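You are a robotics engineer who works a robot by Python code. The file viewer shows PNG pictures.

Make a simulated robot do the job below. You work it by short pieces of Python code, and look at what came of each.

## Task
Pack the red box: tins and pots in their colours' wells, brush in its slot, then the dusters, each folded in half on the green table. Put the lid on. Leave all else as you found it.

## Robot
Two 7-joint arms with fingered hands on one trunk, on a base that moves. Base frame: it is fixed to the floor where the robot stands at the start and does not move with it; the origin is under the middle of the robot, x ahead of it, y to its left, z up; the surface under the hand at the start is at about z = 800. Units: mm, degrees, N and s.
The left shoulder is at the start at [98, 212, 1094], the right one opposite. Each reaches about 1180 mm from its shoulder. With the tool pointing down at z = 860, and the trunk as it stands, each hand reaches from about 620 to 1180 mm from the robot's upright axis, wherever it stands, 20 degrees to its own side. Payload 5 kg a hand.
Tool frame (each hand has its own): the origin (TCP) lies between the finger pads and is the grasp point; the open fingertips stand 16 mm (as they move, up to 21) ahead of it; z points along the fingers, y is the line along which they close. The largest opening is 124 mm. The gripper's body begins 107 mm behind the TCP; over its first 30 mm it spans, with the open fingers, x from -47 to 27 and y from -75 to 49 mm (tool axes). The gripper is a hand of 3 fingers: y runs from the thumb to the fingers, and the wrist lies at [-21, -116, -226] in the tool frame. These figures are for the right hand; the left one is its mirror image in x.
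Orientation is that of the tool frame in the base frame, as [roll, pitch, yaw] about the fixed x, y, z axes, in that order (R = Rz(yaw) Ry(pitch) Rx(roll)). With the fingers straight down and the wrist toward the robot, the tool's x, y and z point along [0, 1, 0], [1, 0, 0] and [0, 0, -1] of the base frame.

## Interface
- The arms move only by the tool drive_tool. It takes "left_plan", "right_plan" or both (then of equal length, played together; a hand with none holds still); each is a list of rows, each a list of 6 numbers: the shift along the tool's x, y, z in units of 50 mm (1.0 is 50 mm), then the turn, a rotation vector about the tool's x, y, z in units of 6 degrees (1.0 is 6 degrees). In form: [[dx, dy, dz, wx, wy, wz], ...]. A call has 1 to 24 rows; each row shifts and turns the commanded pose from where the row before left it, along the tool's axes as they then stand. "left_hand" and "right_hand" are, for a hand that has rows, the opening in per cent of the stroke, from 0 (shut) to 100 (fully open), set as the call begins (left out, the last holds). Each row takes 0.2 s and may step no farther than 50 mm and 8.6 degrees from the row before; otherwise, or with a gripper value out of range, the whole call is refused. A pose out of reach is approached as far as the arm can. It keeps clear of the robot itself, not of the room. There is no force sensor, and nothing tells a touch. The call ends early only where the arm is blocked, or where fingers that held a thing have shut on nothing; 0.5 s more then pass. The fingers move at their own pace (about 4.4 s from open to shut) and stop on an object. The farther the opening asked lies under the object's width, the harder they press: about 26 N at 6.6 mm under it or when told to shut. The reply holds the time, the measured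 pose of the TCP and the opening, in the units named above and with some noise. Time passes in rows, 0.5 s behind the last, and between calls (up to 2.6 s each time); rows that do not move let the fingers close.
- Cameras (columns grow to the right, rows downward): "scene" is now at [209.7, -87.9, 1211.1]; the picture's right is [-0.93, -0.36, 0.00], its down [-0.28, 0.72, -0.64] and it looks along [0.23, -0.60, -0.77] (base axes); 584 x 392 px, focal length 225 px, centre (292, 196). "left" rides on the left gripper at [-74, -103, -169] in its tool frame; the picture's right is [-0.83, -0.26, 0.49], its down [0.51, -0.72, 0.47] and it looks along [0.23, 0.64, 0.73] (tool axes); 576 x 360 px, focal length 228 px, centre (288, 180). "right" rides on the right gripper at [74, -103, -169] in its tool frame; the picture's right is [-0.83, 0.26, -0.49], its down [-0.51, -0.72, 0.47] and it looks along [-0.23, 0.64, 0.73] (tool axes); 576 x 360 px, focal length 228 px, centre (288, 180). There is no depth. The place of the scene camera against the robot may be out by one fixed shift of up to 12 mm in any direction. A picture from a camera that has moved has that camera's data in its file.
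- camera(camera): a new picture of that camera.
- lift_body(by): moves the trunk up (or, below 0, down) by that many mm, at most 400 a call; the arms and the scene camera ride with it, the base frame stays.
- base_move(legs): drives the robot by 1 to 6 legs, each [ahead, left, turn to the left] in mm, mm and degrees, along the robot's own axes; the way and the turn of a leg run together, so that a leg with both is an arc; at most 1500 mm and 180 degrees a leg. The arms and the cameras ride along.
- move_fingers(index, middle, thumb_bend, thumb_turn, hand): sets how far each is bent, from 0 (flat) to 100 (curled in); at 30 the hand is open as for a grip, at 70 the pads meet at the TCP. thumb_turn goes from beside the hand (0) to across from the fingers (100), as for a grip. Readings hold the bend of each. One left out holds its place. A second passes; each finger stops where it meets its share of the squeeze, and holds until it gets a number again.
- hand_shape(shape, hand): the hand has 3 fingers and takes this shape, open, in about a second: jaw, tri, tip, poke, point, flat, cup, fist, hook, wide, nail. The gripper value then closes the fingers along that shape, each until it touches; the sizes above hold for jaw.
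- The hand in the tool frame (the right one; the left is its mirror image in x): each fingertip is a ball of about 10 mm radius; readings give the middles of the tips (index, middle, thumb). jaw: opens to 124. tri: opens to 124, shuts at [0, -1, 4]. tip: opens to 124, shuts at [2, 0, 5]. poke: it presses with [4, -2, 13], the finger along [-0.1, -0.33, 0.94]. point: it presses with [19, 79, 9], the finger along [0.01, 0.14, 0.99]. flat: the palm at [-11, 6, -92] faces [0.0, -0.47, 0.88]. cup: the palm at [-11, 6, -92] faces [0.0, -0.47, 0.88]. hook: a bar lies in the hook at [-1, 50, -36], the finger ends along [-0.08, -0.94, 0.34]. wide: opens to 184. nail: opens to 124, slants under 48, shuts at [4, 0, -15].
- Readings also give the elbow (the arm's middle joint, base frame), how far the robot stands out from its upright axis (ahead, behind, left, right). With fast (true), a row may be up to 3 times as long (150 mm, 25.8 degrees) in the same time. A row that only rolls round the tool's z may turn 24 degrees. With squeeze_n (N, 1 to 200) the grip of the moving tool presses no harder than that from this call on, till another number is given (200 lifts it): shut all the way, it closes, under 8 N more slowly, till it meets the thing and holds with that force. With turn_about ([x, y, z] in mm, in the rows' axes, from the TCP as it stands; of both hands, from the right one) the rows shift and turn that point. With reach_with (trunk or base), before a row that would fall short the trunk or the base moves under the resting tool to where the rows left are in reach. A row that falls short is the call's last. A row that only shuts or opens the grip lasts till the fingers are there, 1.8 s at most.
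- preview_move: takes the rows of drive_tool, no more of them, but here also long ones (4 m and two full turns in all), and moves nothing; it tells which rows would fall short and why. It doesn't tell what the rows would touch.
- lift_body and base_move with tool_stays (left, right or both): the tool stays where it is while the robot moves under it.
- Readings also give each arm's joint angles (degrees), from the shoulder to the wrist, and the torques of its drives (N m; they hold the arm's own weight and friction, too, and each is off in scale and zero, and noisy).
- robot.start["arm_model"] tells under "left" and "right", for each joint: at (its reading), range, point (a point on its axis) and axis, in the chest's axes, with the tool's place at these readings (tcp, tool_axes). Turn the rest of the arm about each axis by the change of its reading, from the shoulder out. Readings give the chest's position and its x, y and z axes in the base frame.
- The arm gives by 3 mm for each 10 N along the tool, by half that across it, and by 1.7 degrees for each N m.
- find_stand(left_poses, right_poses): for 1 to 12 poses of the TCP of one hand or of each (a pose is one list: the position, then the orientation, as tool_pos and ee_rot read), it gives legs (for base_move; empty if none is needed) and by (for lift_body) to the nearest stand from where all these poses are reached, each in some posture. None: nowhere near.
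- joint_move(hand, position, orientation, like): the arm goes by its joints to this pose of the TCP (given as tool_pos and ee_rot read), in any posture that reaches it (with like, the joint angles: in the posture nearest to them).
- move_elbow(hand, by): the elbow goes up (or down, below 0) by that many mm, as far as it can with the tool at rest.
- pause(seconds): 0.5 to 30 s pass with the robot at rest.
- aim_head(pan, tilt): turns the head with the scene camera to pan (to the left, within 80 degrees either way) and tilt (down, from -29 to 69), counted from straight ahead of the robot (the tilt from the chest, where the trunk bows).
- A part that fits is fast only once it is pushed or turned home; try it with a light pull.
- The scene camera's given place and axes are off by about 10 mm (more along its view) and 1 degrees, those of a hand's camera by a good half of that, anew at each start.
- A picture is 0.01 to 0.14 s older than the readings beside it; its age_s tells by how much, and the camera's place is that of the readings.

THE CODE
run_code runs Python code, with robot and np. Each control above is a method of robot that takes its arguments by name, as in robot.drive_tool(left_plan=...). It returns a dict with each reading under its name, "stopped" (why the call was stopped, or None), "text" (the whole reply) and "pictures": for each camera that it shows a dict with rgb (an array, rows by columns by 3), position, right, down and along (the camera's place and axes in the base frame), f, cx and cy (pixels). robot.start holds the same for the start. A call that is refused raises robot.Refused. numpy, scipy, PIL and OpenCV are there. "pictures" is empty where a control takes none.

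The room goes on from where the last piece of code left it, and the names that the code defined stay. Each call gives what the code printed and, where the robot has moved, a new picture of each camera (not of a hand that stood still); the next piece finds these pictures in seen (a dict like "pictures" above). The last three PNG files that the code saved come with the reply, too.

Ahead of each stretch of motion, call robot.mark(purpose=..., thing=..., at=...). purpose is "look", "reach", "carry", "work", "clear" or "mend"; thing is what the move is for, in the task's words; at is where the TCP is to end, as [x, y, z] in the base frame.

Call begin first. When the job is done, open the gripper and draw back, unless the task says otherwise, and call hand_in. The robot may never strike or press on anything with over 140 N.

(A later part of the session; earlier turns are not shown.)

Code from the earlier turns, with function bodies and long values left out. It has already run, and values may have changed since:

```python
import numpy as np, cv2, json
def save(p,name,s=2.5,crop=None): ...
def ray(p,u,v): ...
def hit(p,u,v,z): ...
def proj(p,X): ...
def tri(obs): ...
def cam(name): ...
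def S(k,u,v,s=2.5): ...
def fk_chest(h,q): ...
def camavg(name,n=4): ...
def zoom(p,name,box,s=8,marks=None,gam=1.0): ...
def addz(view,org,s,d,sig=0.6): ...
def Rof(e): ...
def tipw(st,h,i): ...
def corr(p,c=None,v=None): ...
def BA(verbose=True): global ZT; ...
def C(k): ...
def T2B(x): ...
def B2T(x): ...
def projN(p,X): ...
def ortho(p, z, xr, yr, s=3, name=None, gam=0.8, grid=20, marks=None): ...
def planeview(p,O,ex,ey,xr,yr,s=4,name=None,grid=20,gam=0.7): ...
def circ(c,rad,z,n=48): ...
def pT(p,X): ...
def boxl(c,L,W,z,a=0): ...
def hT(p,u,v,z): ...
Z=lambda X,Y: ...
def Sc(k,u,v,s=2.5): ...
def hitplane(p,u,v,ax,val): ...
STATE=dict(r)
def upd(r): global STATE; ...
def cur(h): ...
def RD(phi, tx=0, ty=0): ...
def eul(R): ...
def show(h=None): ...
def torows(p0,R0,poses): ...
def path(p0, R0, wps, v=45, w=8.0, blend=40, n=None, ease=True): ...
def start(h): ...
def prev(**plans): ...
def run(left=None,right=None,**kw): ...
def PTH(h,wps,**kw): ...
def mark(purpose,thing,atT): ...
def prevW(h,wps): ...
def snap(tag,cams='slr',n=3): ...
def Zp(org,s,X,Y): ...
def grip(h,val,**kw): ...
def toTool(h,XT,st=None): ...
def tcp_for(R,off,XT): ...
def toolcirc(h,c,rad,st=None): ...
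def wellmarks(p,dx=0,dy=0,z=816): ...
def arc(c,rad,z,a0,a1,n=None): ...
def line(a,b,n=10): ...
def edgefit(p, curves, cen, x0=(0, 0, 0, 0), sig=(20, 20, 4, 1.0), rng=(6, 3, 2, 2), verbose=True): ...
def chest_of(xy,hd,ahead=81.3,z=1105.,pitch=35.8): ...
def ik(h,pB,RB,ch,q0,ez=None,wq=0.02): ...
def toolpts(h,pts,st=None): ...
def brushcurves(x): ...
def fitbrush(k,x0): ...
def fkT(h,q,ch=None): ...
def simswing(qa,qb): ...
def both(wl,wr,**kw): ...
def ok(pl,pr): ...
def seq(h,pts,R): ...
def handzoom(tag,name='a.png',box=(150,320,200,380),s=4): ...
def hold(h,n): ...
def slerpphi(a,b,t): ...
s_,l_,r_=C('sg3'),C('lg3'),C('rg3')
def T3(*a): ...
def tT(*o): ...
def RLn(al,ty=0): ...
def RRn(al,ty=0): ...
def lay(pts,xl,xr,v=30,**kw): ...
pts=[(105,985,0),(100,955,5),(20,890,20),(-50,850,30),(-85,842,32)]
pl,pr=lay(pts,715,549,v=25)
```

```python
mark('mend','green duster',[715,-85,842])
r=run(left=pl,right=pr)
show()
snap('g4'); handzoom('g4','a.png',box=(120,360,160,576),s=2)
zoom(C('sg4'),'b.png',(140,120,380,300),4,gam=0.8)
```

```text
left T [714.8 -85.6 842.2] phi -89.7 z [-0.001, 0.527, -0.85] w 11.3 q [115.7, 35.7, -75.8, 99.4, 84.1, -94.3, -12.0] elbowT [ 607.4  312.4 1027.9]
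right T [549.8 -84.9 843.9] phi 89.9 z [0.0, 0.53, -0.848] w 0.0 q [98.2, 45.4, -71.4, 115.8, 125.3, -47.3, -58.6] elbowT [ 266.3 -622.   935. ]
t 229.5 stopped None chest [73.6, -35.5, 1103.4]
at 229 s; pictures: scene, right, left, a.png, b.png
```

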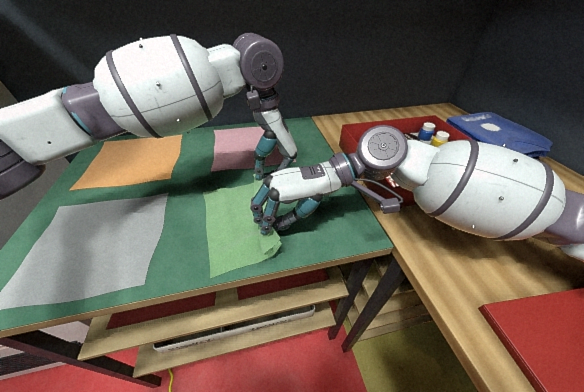

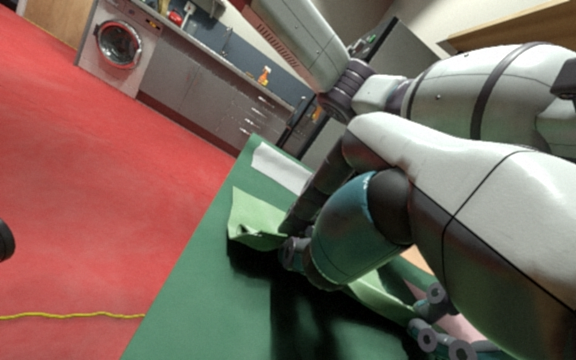

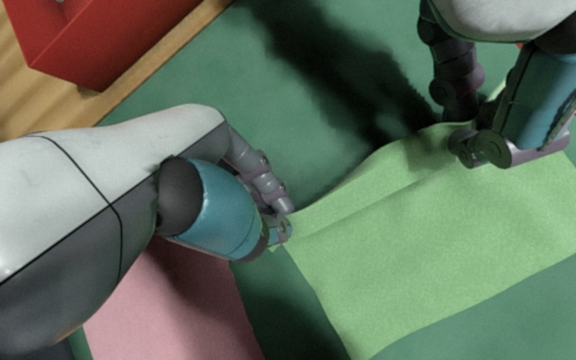

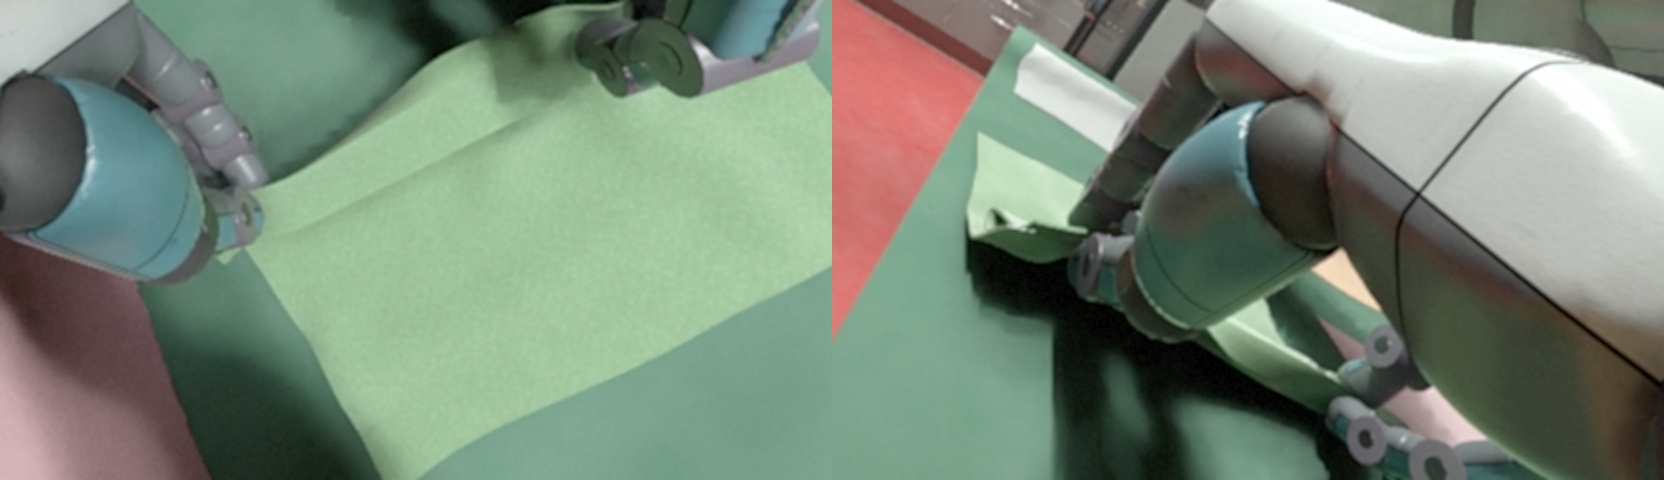

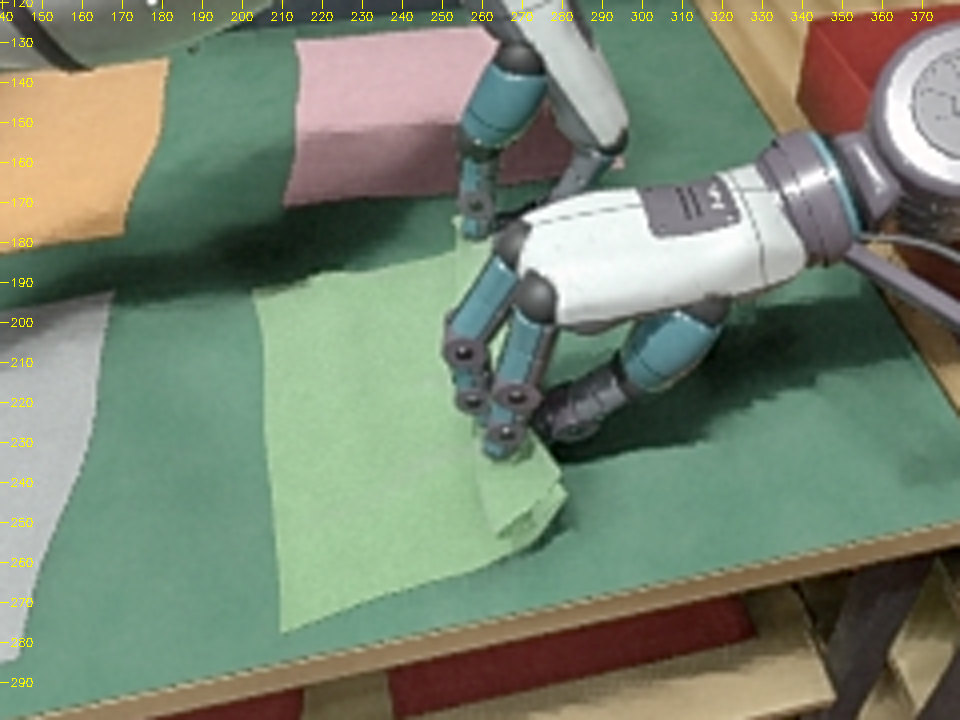

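```python
pts=[(-87,842,32),(-90,843,32),(-94,845,31),(-100,847,30),(-106,850,28),(-110,855,26),(-112,862,24),(-112,870,22)]
pl=[(T2B([715,y,z]),RLn(a)) for y,z,a in pts]; pr=[(T2B([549,y,z]),RRn(a)) for y,z,a in pts]
mark('mend','green duster',[715,-112,870])
r=run(left=pl,right=pr,left_hand=35,right_hand=35)
show(); print(STATE['left_fingertips'],STATE['right_fingertips'])
snap('g5'); handzoom('g5','a.png',box=(120,360,160,576),s=2)
zoom(C('sg5'),'b.png',(160,130,360,290),5,gam=0.8)
ortho(C('lg5'),806,(480,800),(-200,100),3,'c.png')
```

```text
left T [ 715.1 -112.8  870.2] phi -89.8 z [-0.002, 0.378, -0.926] w 41.5 q [115.2, 36.8, -71.7, 100.5, 86.7, -88.6, -12.4] elbowT [ 603.7  321.7 1027.1]
right T [ 549.  -112.7  871.3] phi 90.2 z [0.001, 0.376, -0.927] w 44.7 q [107.1, 46.7, -74.3, 117.4, 120.4, -52.3, -49.5] elbowT [ 277.4 -633.4  986. ]
t 231.7 stopped None chest [74.0, -36.0, 1102.9]
[[-8.6, 30.5, 5.4], [15.6, 29.7, 5.0], [-0.3, -32.7, 4.2]] [[8.3, 31.5, 5.6], [-15.6, 31.7, 5.2], [-0.4, -32.8, 2.4]]
at 232 s; pictures: scene, right, left, a.png, b.png, c.png
```

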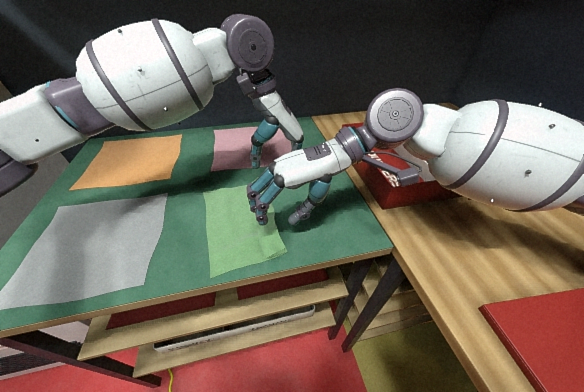

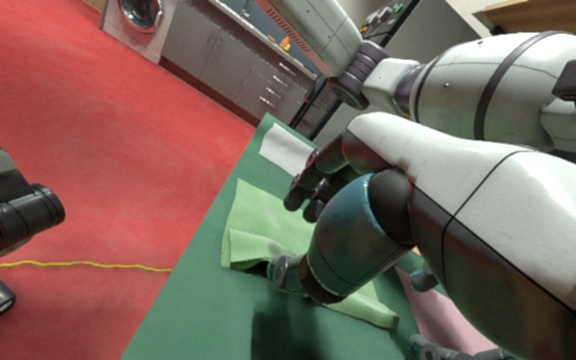

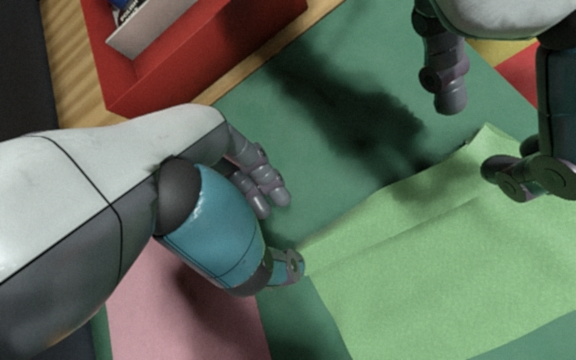

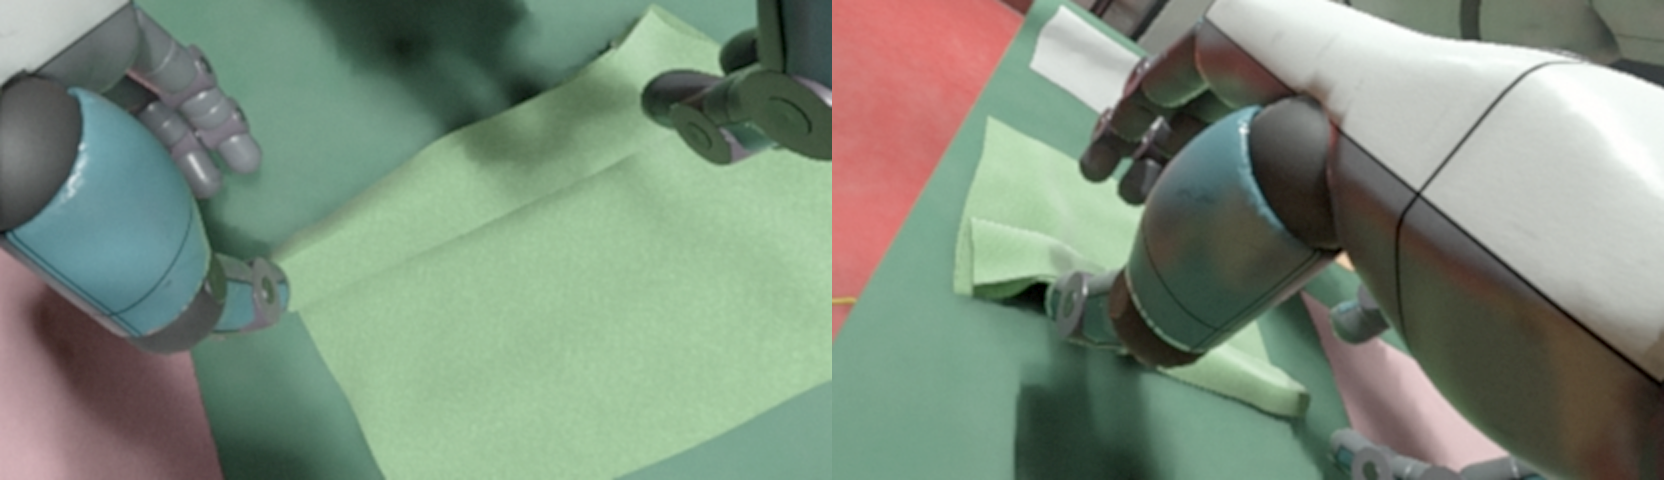

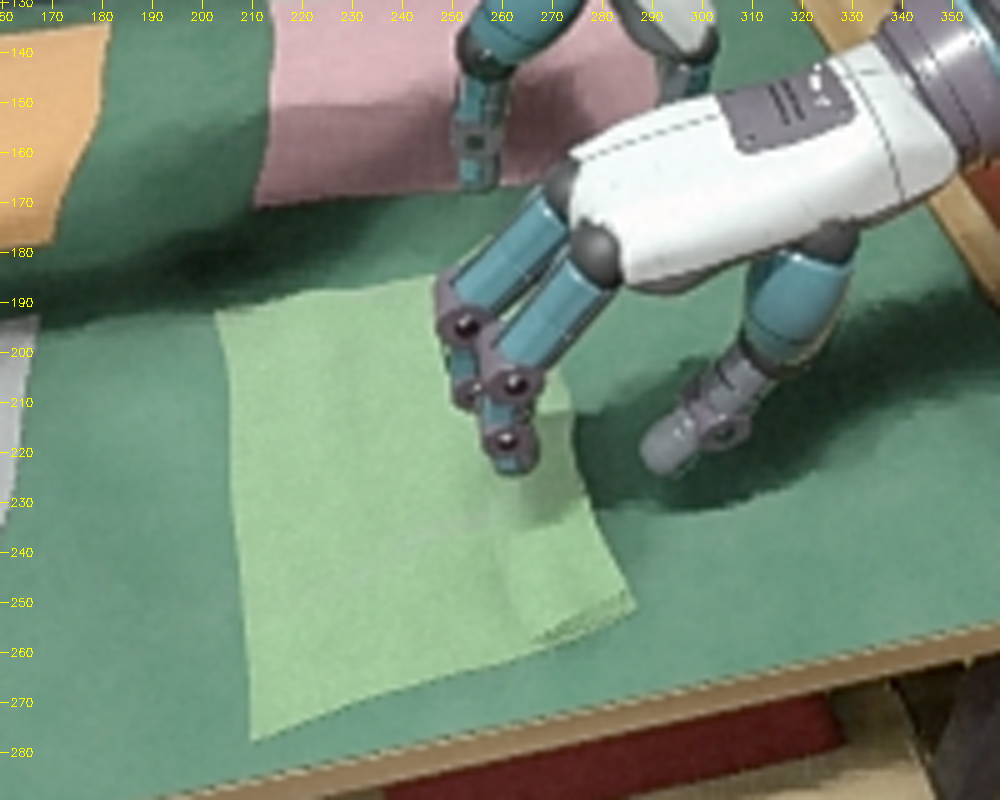

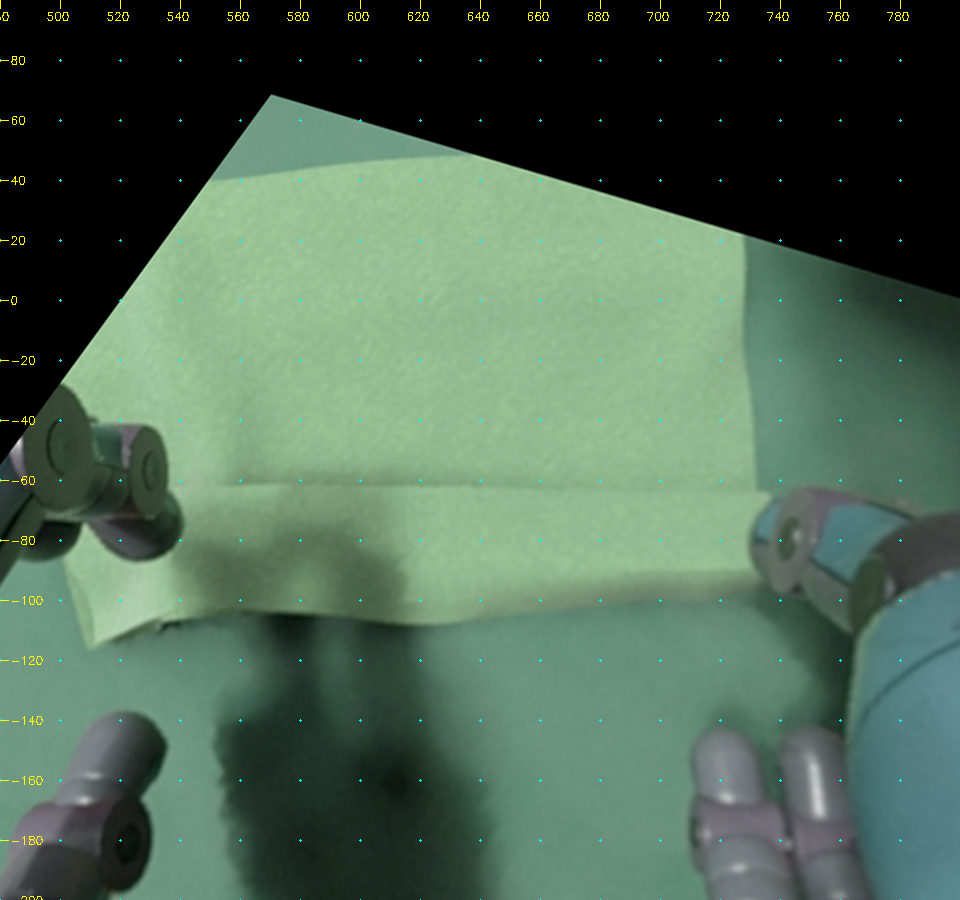

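```python
snap('g5',n=6)
zoom(C('rg5'),'a.png',(205,200,425,345),6,gam=0.6)
zoom(C('lg5'),'b.png',(280,110,530,300),5.5,gam=0.9)
ortho(C('sg5'),804,(480,800),(-200,100),3,'c.png')
```

```text
at 232 s; pictures: a.png, b.png, c.png
```

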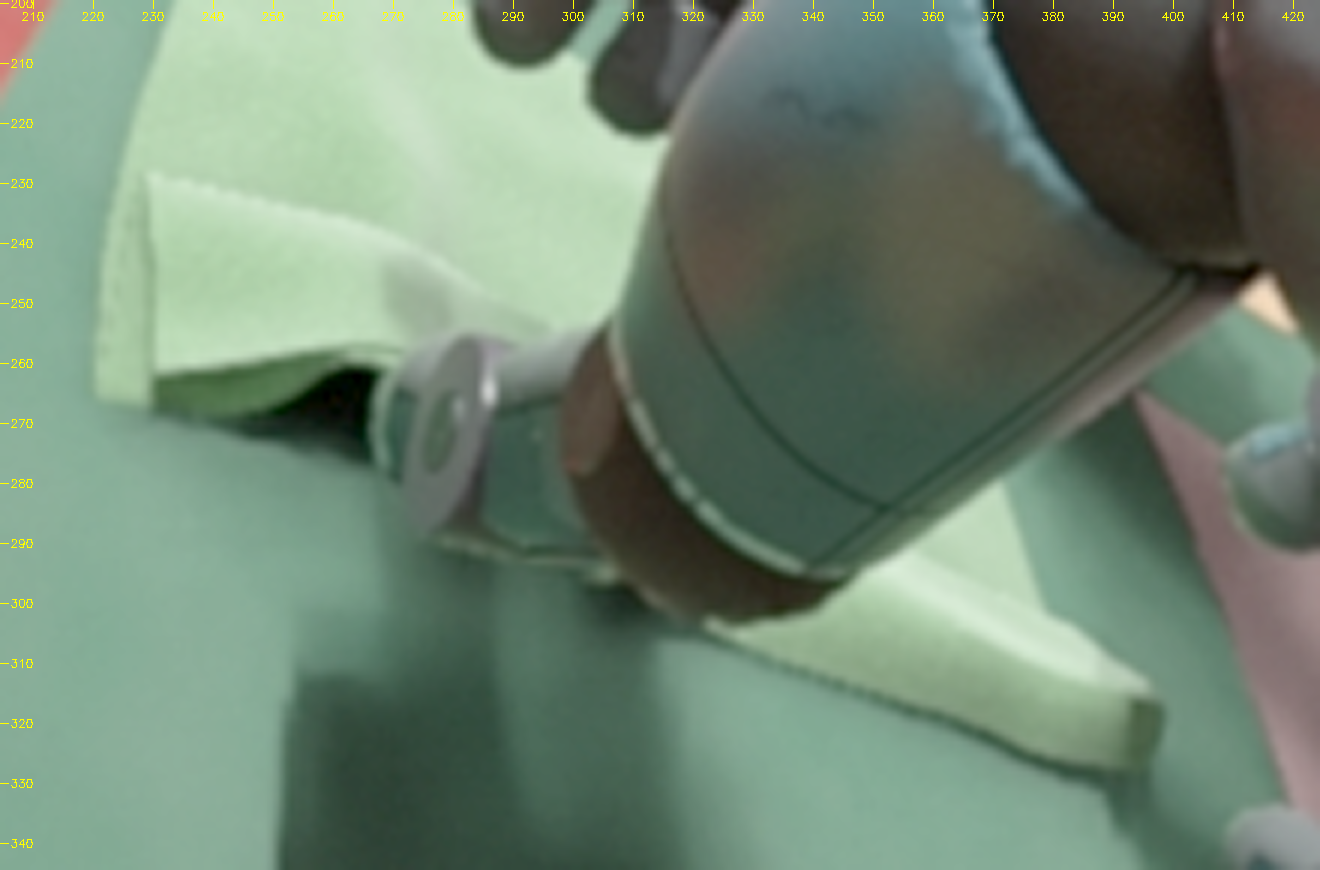

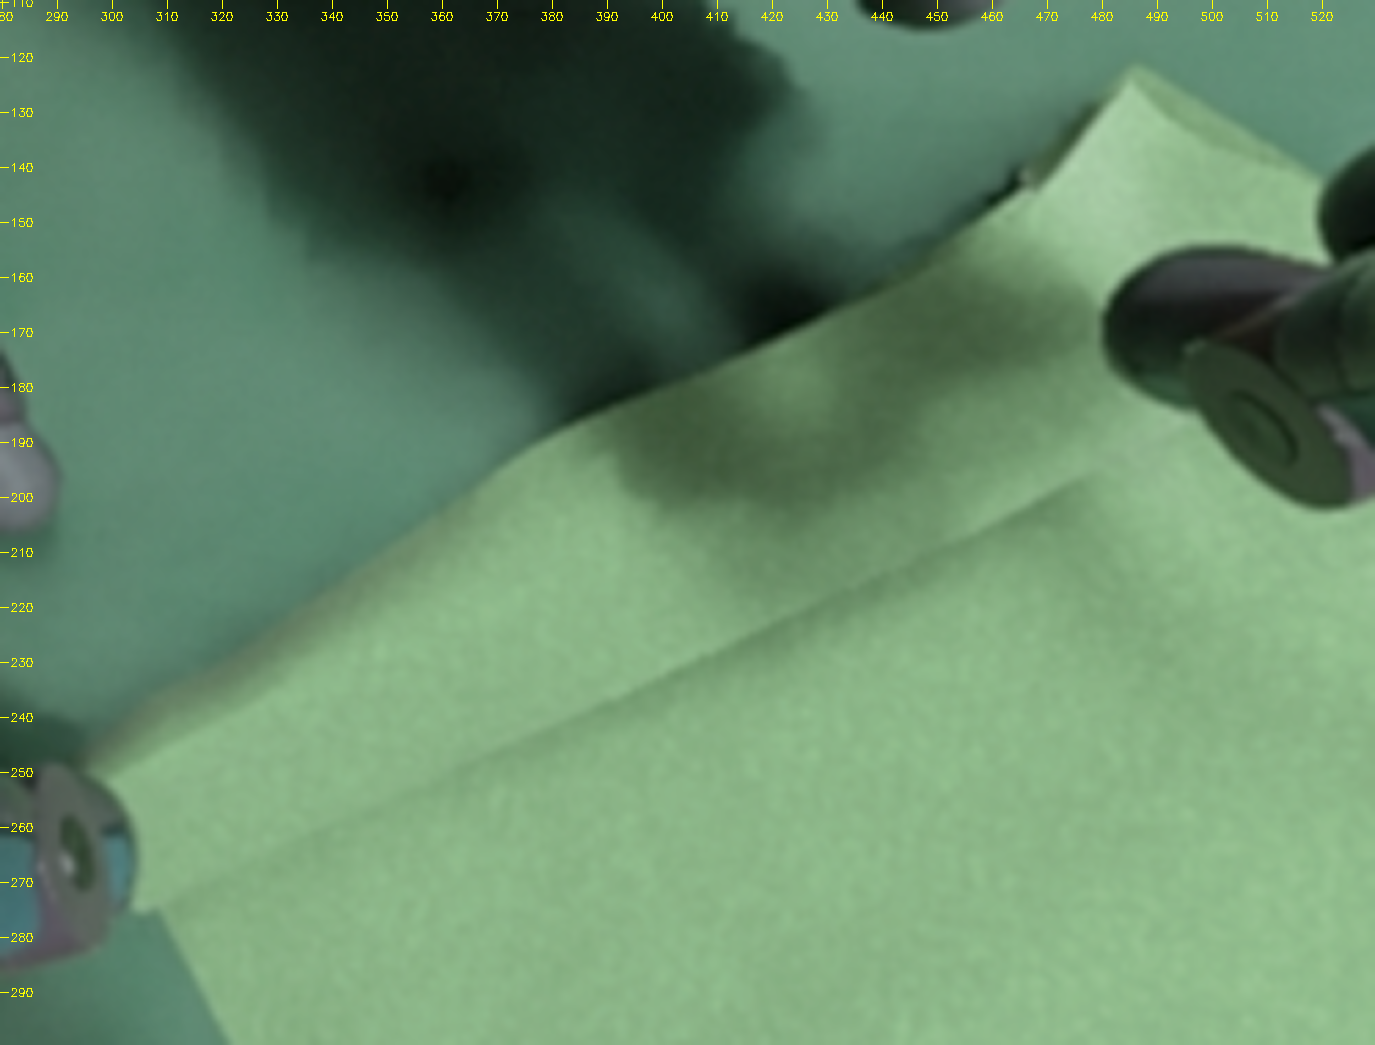

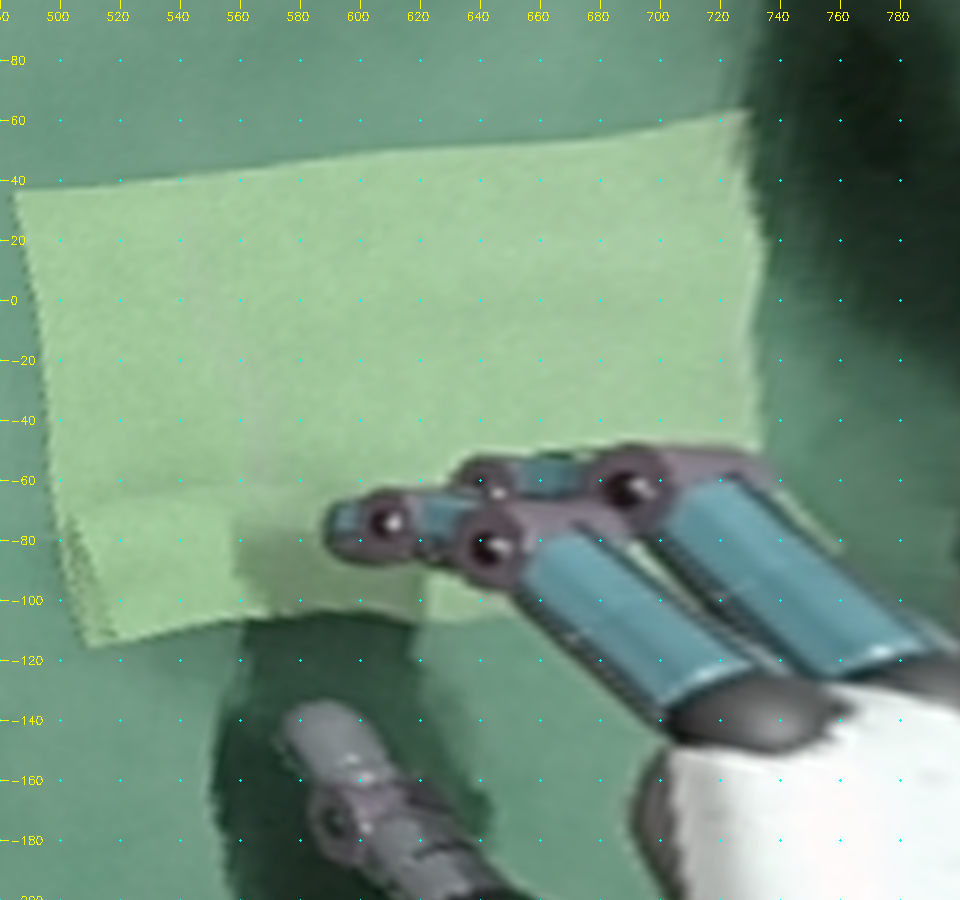

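```python
wl=[([716,-62,862],RLn(16)),([716,-58,842],RLn(15)),([716,-58,826],RLn(15))]
wr=[([533,-65,862],RRn(16)),([532,-61,842],RRn(15)),([532,-61,824],RRn(15))]
pl,pr=both(wl,wr,v=18,blend=12)
print(len(pl))
mark('mend','green duster',[716,-58,826])
r=run(left=pl,right=pr)
show(); print(STATE['left_fingertips'],STATE['right_fingertips'])
snap('g6'); handzoom('g6','a.png',box=(120,360,160,576),s=2)
zoom(C('sg6'),'b.png',(160,130,360,290),5,gam=0.8)
```

```text
7
left T [715.9 -59.2 828.8] phi -89.8 z [-0.001, 0.259, -0.966] w 41.5 q [108.0, 45.9, -68.3, 105.4, 87.0, -80.5, -18.0] elbowT [567.7 395.7 994.9]
right T [531.6 -61.1 827.2] phi 89.9 z [0.004, 0.26, -0.965] w 44.7 q [109.9, 41.2, -81.8, 120.4, 107.2, -48.9, -37.6] elbowT [ 318.2 -606.4  990.9]
t 233.6 stopped None chest [72.7, -35.7, 1103.2]
[[-9.2, 29.6, 4.7], [15.6, 29.7, 5.0], [-0.3, -32.7, 4.2]] [[8.3, 31.5, 5.6], [-15.6, 31.7, 5.2], [-0.4, -32.8, 2.4]]
at 234 s; pictures: scene, right, left, a.png, b.png
```

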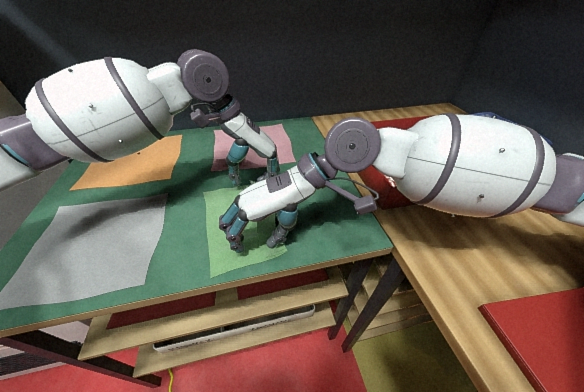

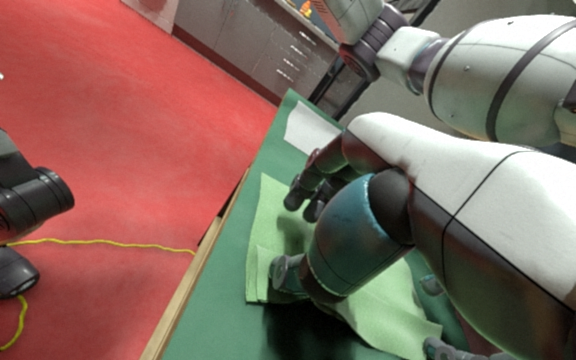

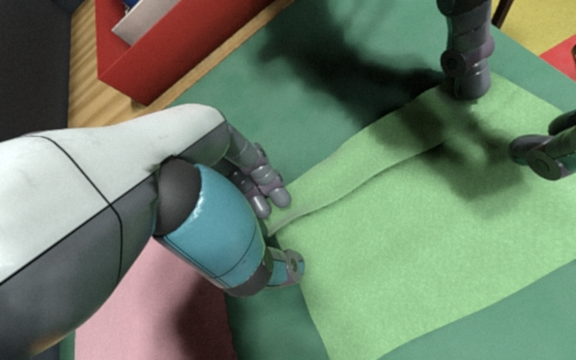

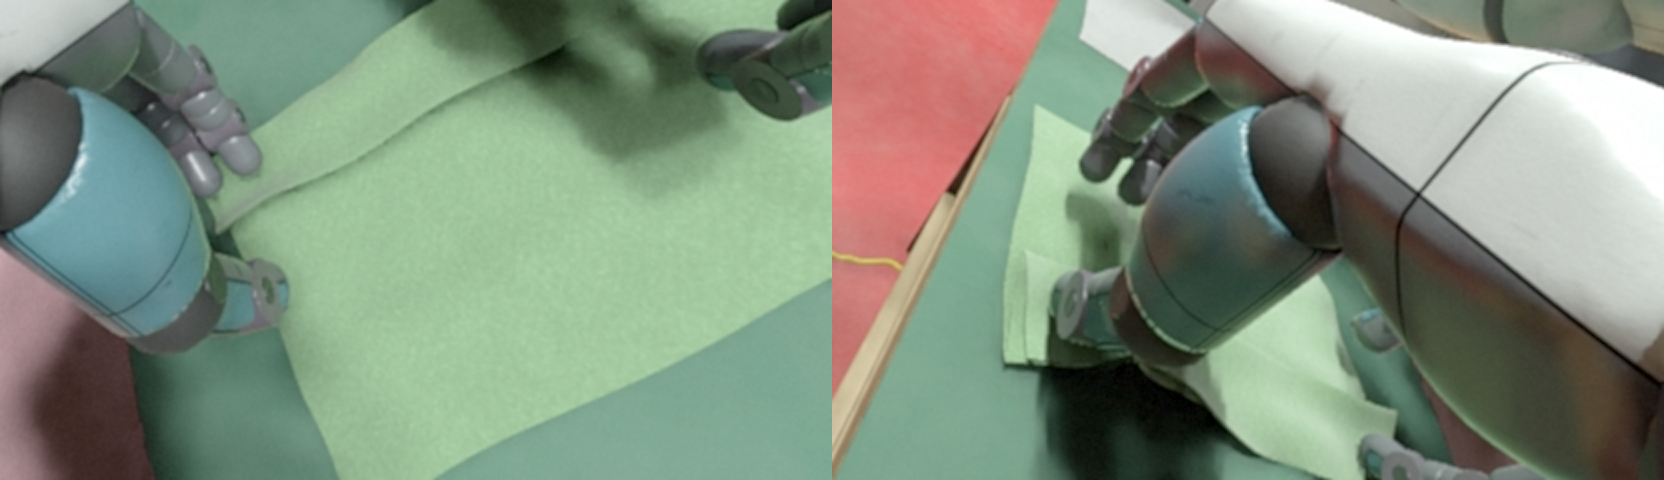

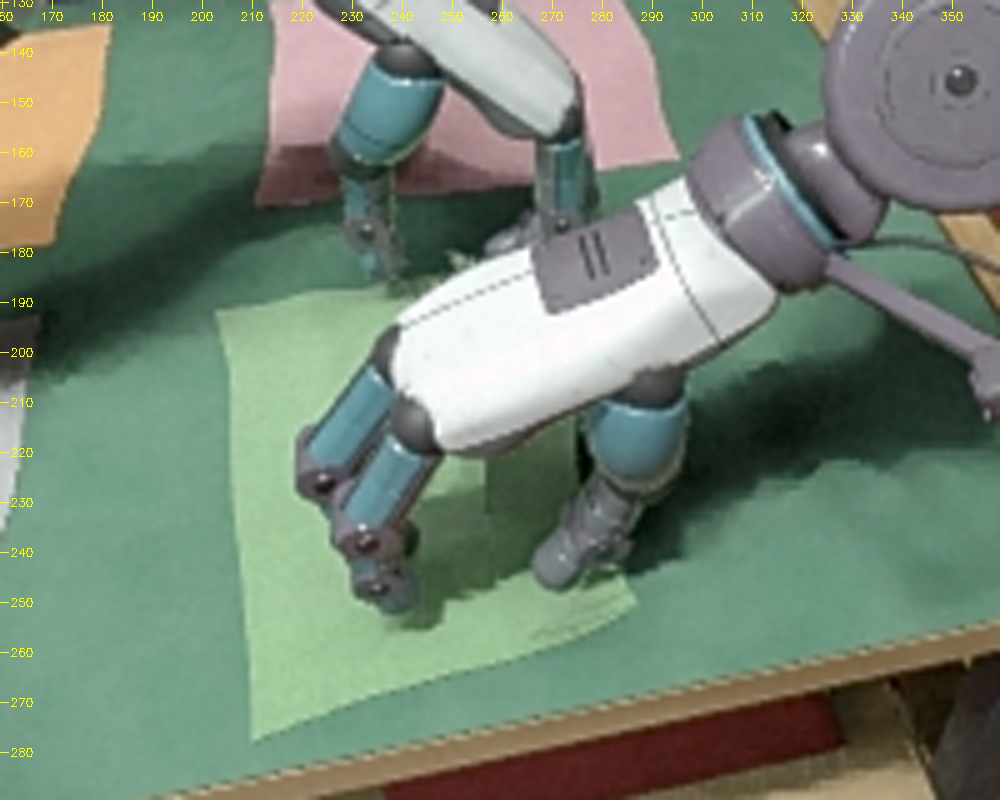

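```python
n=8
e=np.array([0.04,0.12,0.25,0.42,0.6,0.78,0.92,1.0])
pl=[(T2B([716+5*t,-58-70*t,826-2*min(1,3*t)]),RLn(15)) for t in e]
pr=[(T2B([532+3*t,-61-62*t,824-2.5*min(1,3*t)]),RRn(15)) for t in e]
mark('mend','green duster',[721,-128,824])
r=run(left=pl,right=pr)
show(); print(STATE['left_fingertips'],STATE['right_fingertips'])
snap('g7'); handzoom('g7','a.png',box=(120,360,160,576),s=2)
zoom(C('sg7'),'b.png',(160,130,360,290),5,gam=0.8)
```

```text
left T [ 720.7 -126.3  827.6] phi -89.9 z [-0.001, 0.257, -0.966] w 44.1 q [109.5, 38.2, -69.9, 100.6, 84.8, -80.5, -15.2] elbowT [593.2 335.  990.9]
right T [ 534.2 -119.7  826.2] phi 90.1 z [0.003, 0.264, -0.965] w 42.3 q [108.3, 47.1, -79.4, 119.4, 113.1, -52.3, -45.9] elbowT [ 275.6 -634.5  991.1]
t 235.7 stopped None chest [72.8, -34.4, 1103.3]
[[-7.7, 30.1, 4.0], [15.7, 33.7, 4.6], [-0.3, -32.7, 4.2]] [[8.3, 31.5, 5.6], [-15.6, 31.7, 5.2], [-0.1, -30.5, 4.0]]
at 236 s; pictures: scene, right, left, a.png, b.png
```

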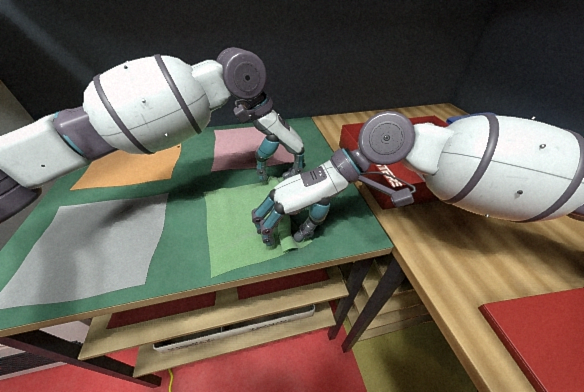

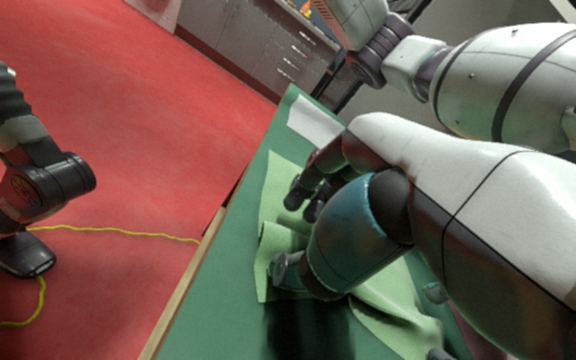

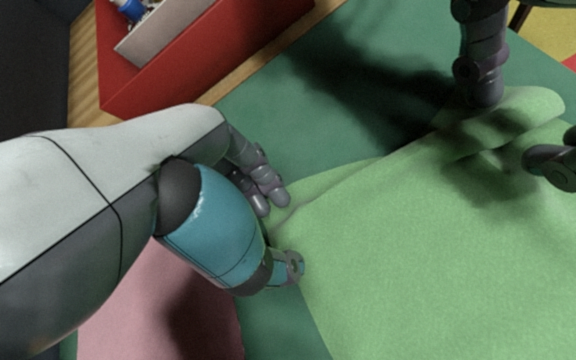

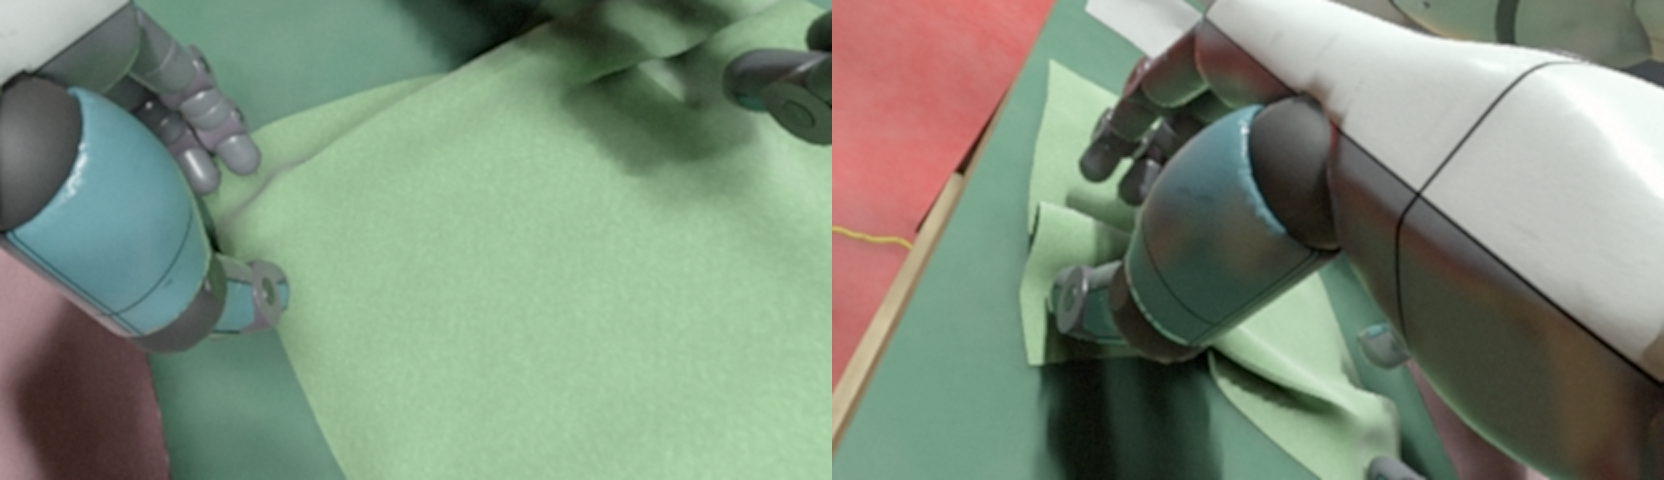

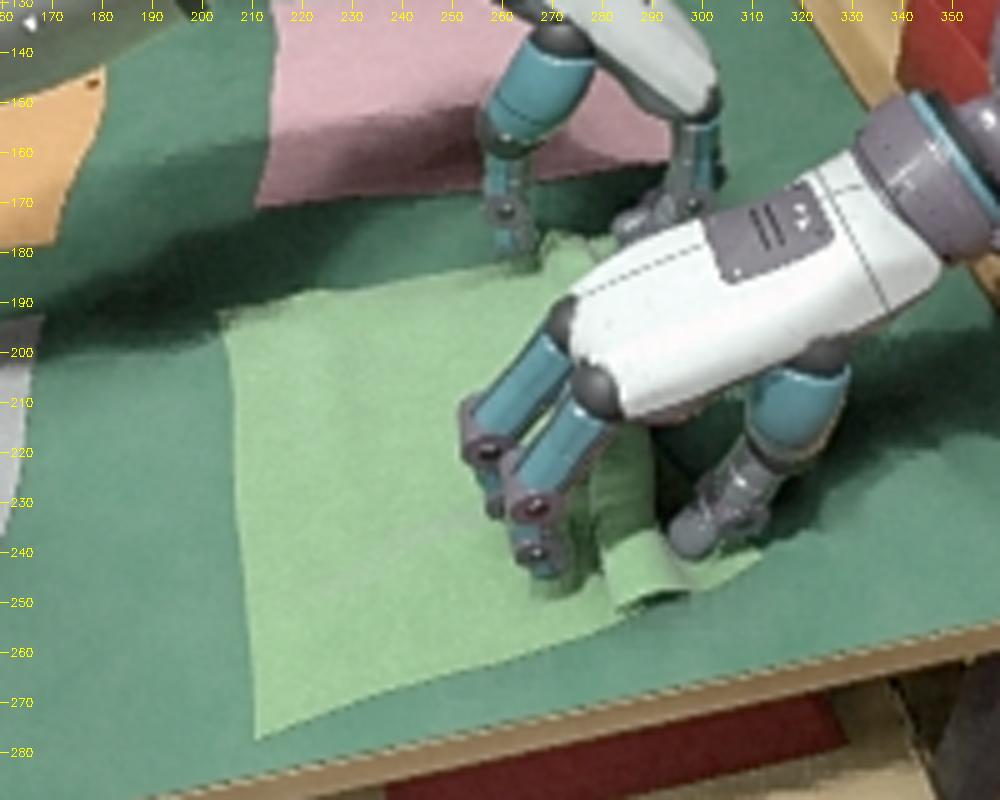

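```python
e=np.array([0.06,0.18,0.33,0.5,0.67,0.82,0.94,1.0])
pl=[(T2B([721+13*t,-128-70*t,824.5]),RLn(15)) for t in e]
pr=[(T2B([535+3*t,-123-58*t,822.5]),RRn(15)) for t in e]
mark('mend','green duster',[734,-198,824])
r=run(left=pl,right=pr)
show(); print(STATE['left_fingertips'],STATE['right_fingertips'])
snap('g8'); handzoom('g8','a.png',box=(60,360,160,576),s=2)
zoom(C('sg8'),'b.png',(160,130,360,290),5,gam=0.8)
```

```text
left T [ 733.6 -196.4  828.4] phi -90.1 z [-0.003, 0.255, -0.967] w 42.3 q [111.4, 29.9, -71.6, 92.9, 83.6, -80.1, -14.6] elbowT [611.6 267.4 995. ]
right T [ 537.2 -179.4  826.8] phi 90.2 z [0.003, 0.254, -0.967] w 45.8 q [107.2, 52.1, -77.3, 117.3, 117.8, -56.7, -53.0] elbowT [ 238.7 -655.5  996. ]
t 237.8 stopped None chest [72.7, -34.3, 1103.8]
[[-7.7, 30.2, 4.8], [15.3, 32.5, 4.9], [-0.3, -32.7, 4.2]] [[8.3, 31.5, 5.6], [-15.6, 31.7, 5.2], [0.3, -33.1, 2.6]]
at 238 s; pictures: scene, right, left, a.png, b.png
```

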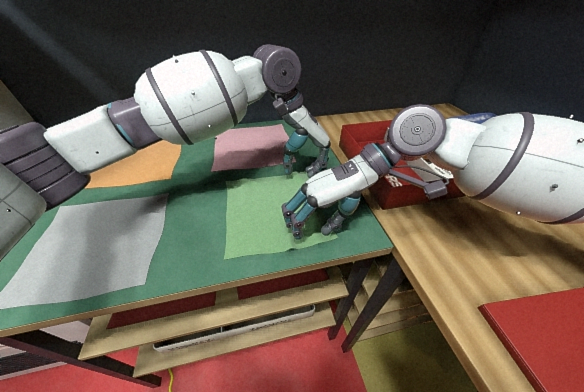

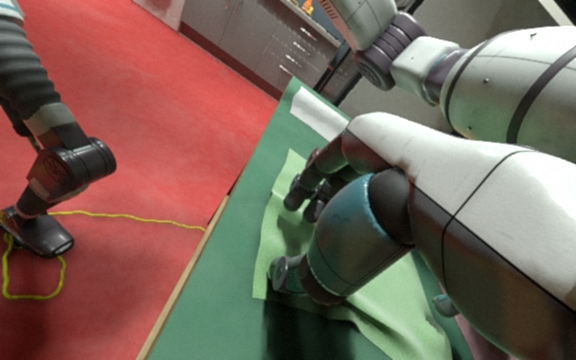

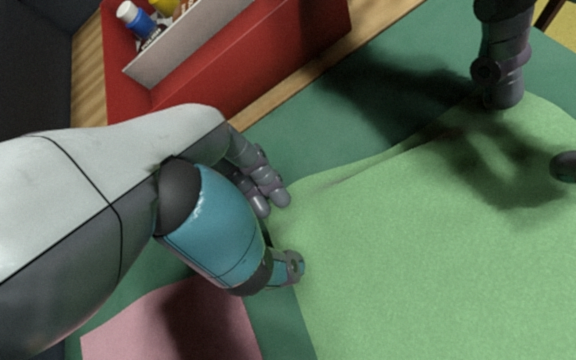

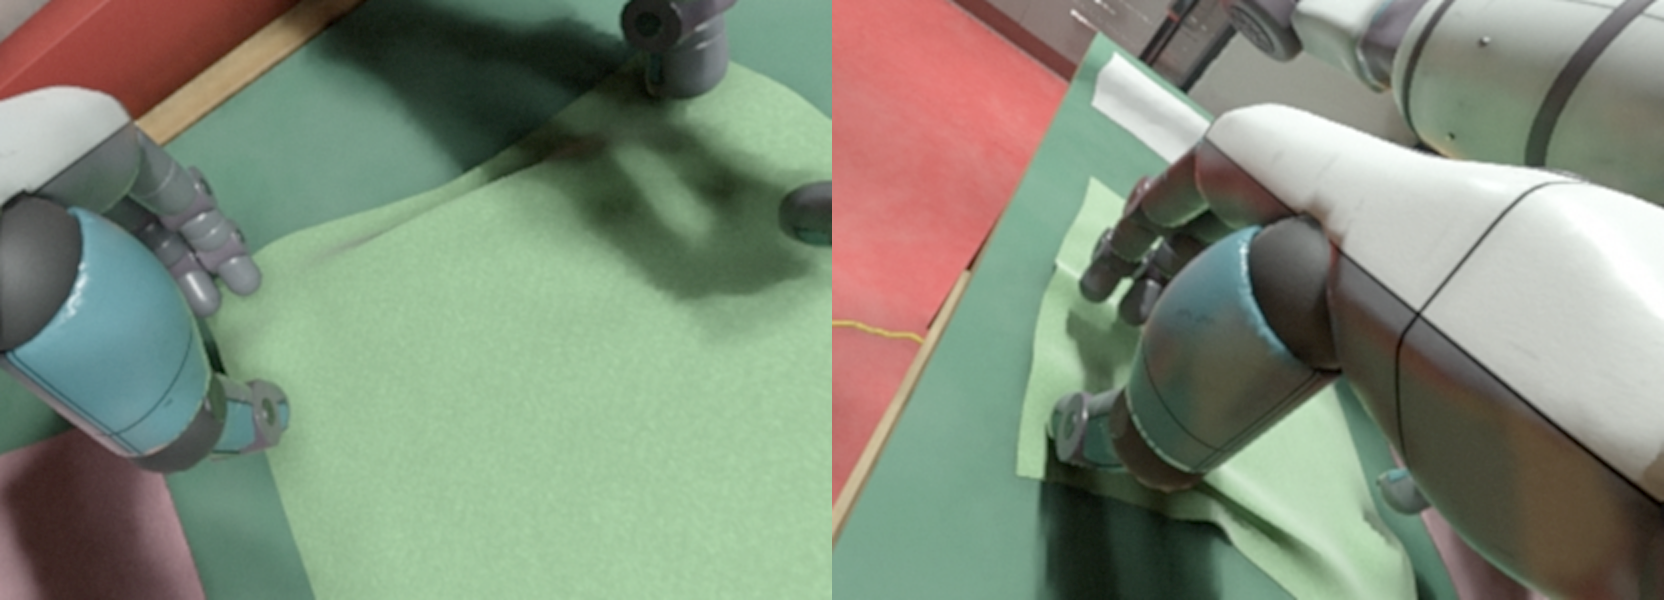

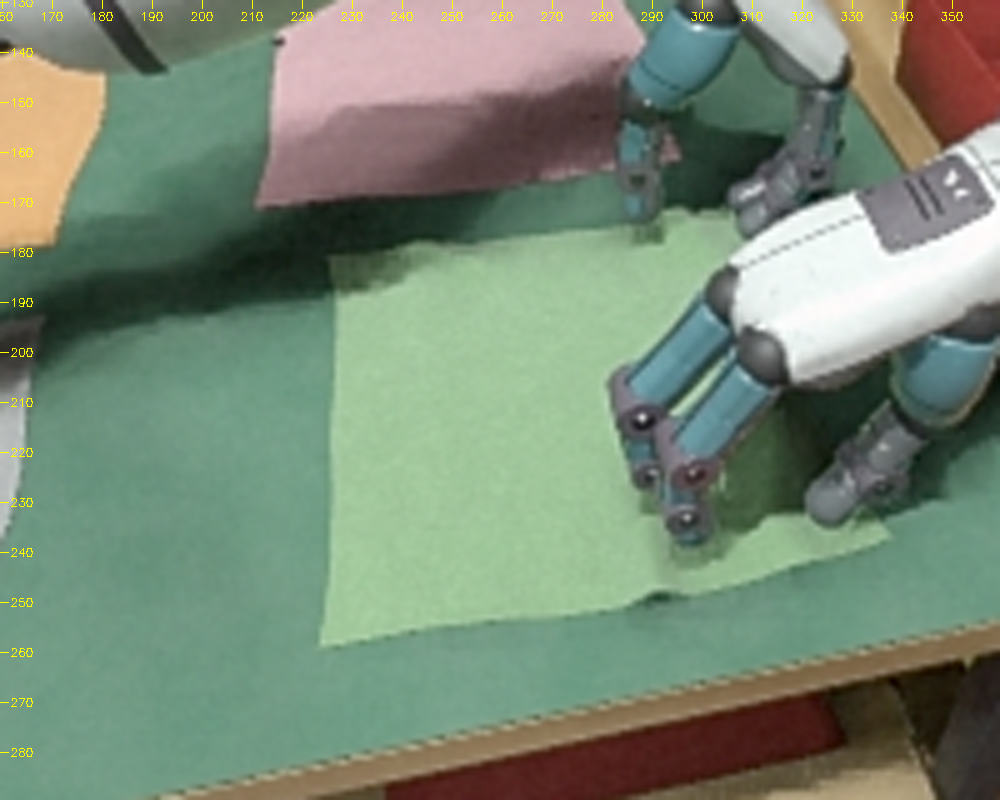

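```python
s_=C('sg8')
for uv in [(225.5,180.5),(223.8,258.7),(337.5,237)]: print(hT(s_,*uv,803))
wl=[([734,-196,845],RLn(14)),([738,-125,880],RLn(0))]
wr=[([538,-180,845],RRn(14)),([530,-125,880],RRn(0))]
pl,pr=both(wl,wr,v=28,blend=15)
mark('reach','green duster',[738,-125,880])
r=run(left=pl,right=pr,left_hand=42,right_hand=42)
show(); print(STATE['left_fingertips'],STATE['right_fingertips'])
snap('g9')
ortho(C('sg9'),803,(470,820),(-280,40),2.5,'a.png')
ortho(C('lg9'),805,(470,820),(-280,40),2.5,'b.png')
ortho(C('rg9'),805,(470,820),(-280,40),2.5,'c.png')
```

```text
[764.1   6.3 803. ]
[519.8  11.9 803. ]
[ 520.8 -229.   803. ]
left T [ 738.1 -125.2  880.8] phi -89.9 z [0.0, -0.003, -1.0] w 52.5 q [106.8, 43.1, -62.2, 101.9, 91.9, -71.8, -20.9] elbowT [575.3 376.5 986.1]
right T [ 530.  -123.7  881.5] phi 89.8 z [0.003, -0.0, -1.0] w 51.9 q [120.7, 42.5, -81.9, 121.7, 106.5, -62.9, -29.9] elbowT [ 321.3 -616.9 1062.1]
t 240.0 stopped None chest [73.6, -35.9, 1103.0]
[[-7.5, 35.8, 5.2], [15.1, 35.8, 4.7], [0.0, -36.6, 4.0]] [[8.8, 35.0, 4.8], [-14.8, 35.1, 5.0], [-0.4, -37.2, 4.1]]
at 240 s; pictures: scene, right, left, a.png, b.png, c.png
```

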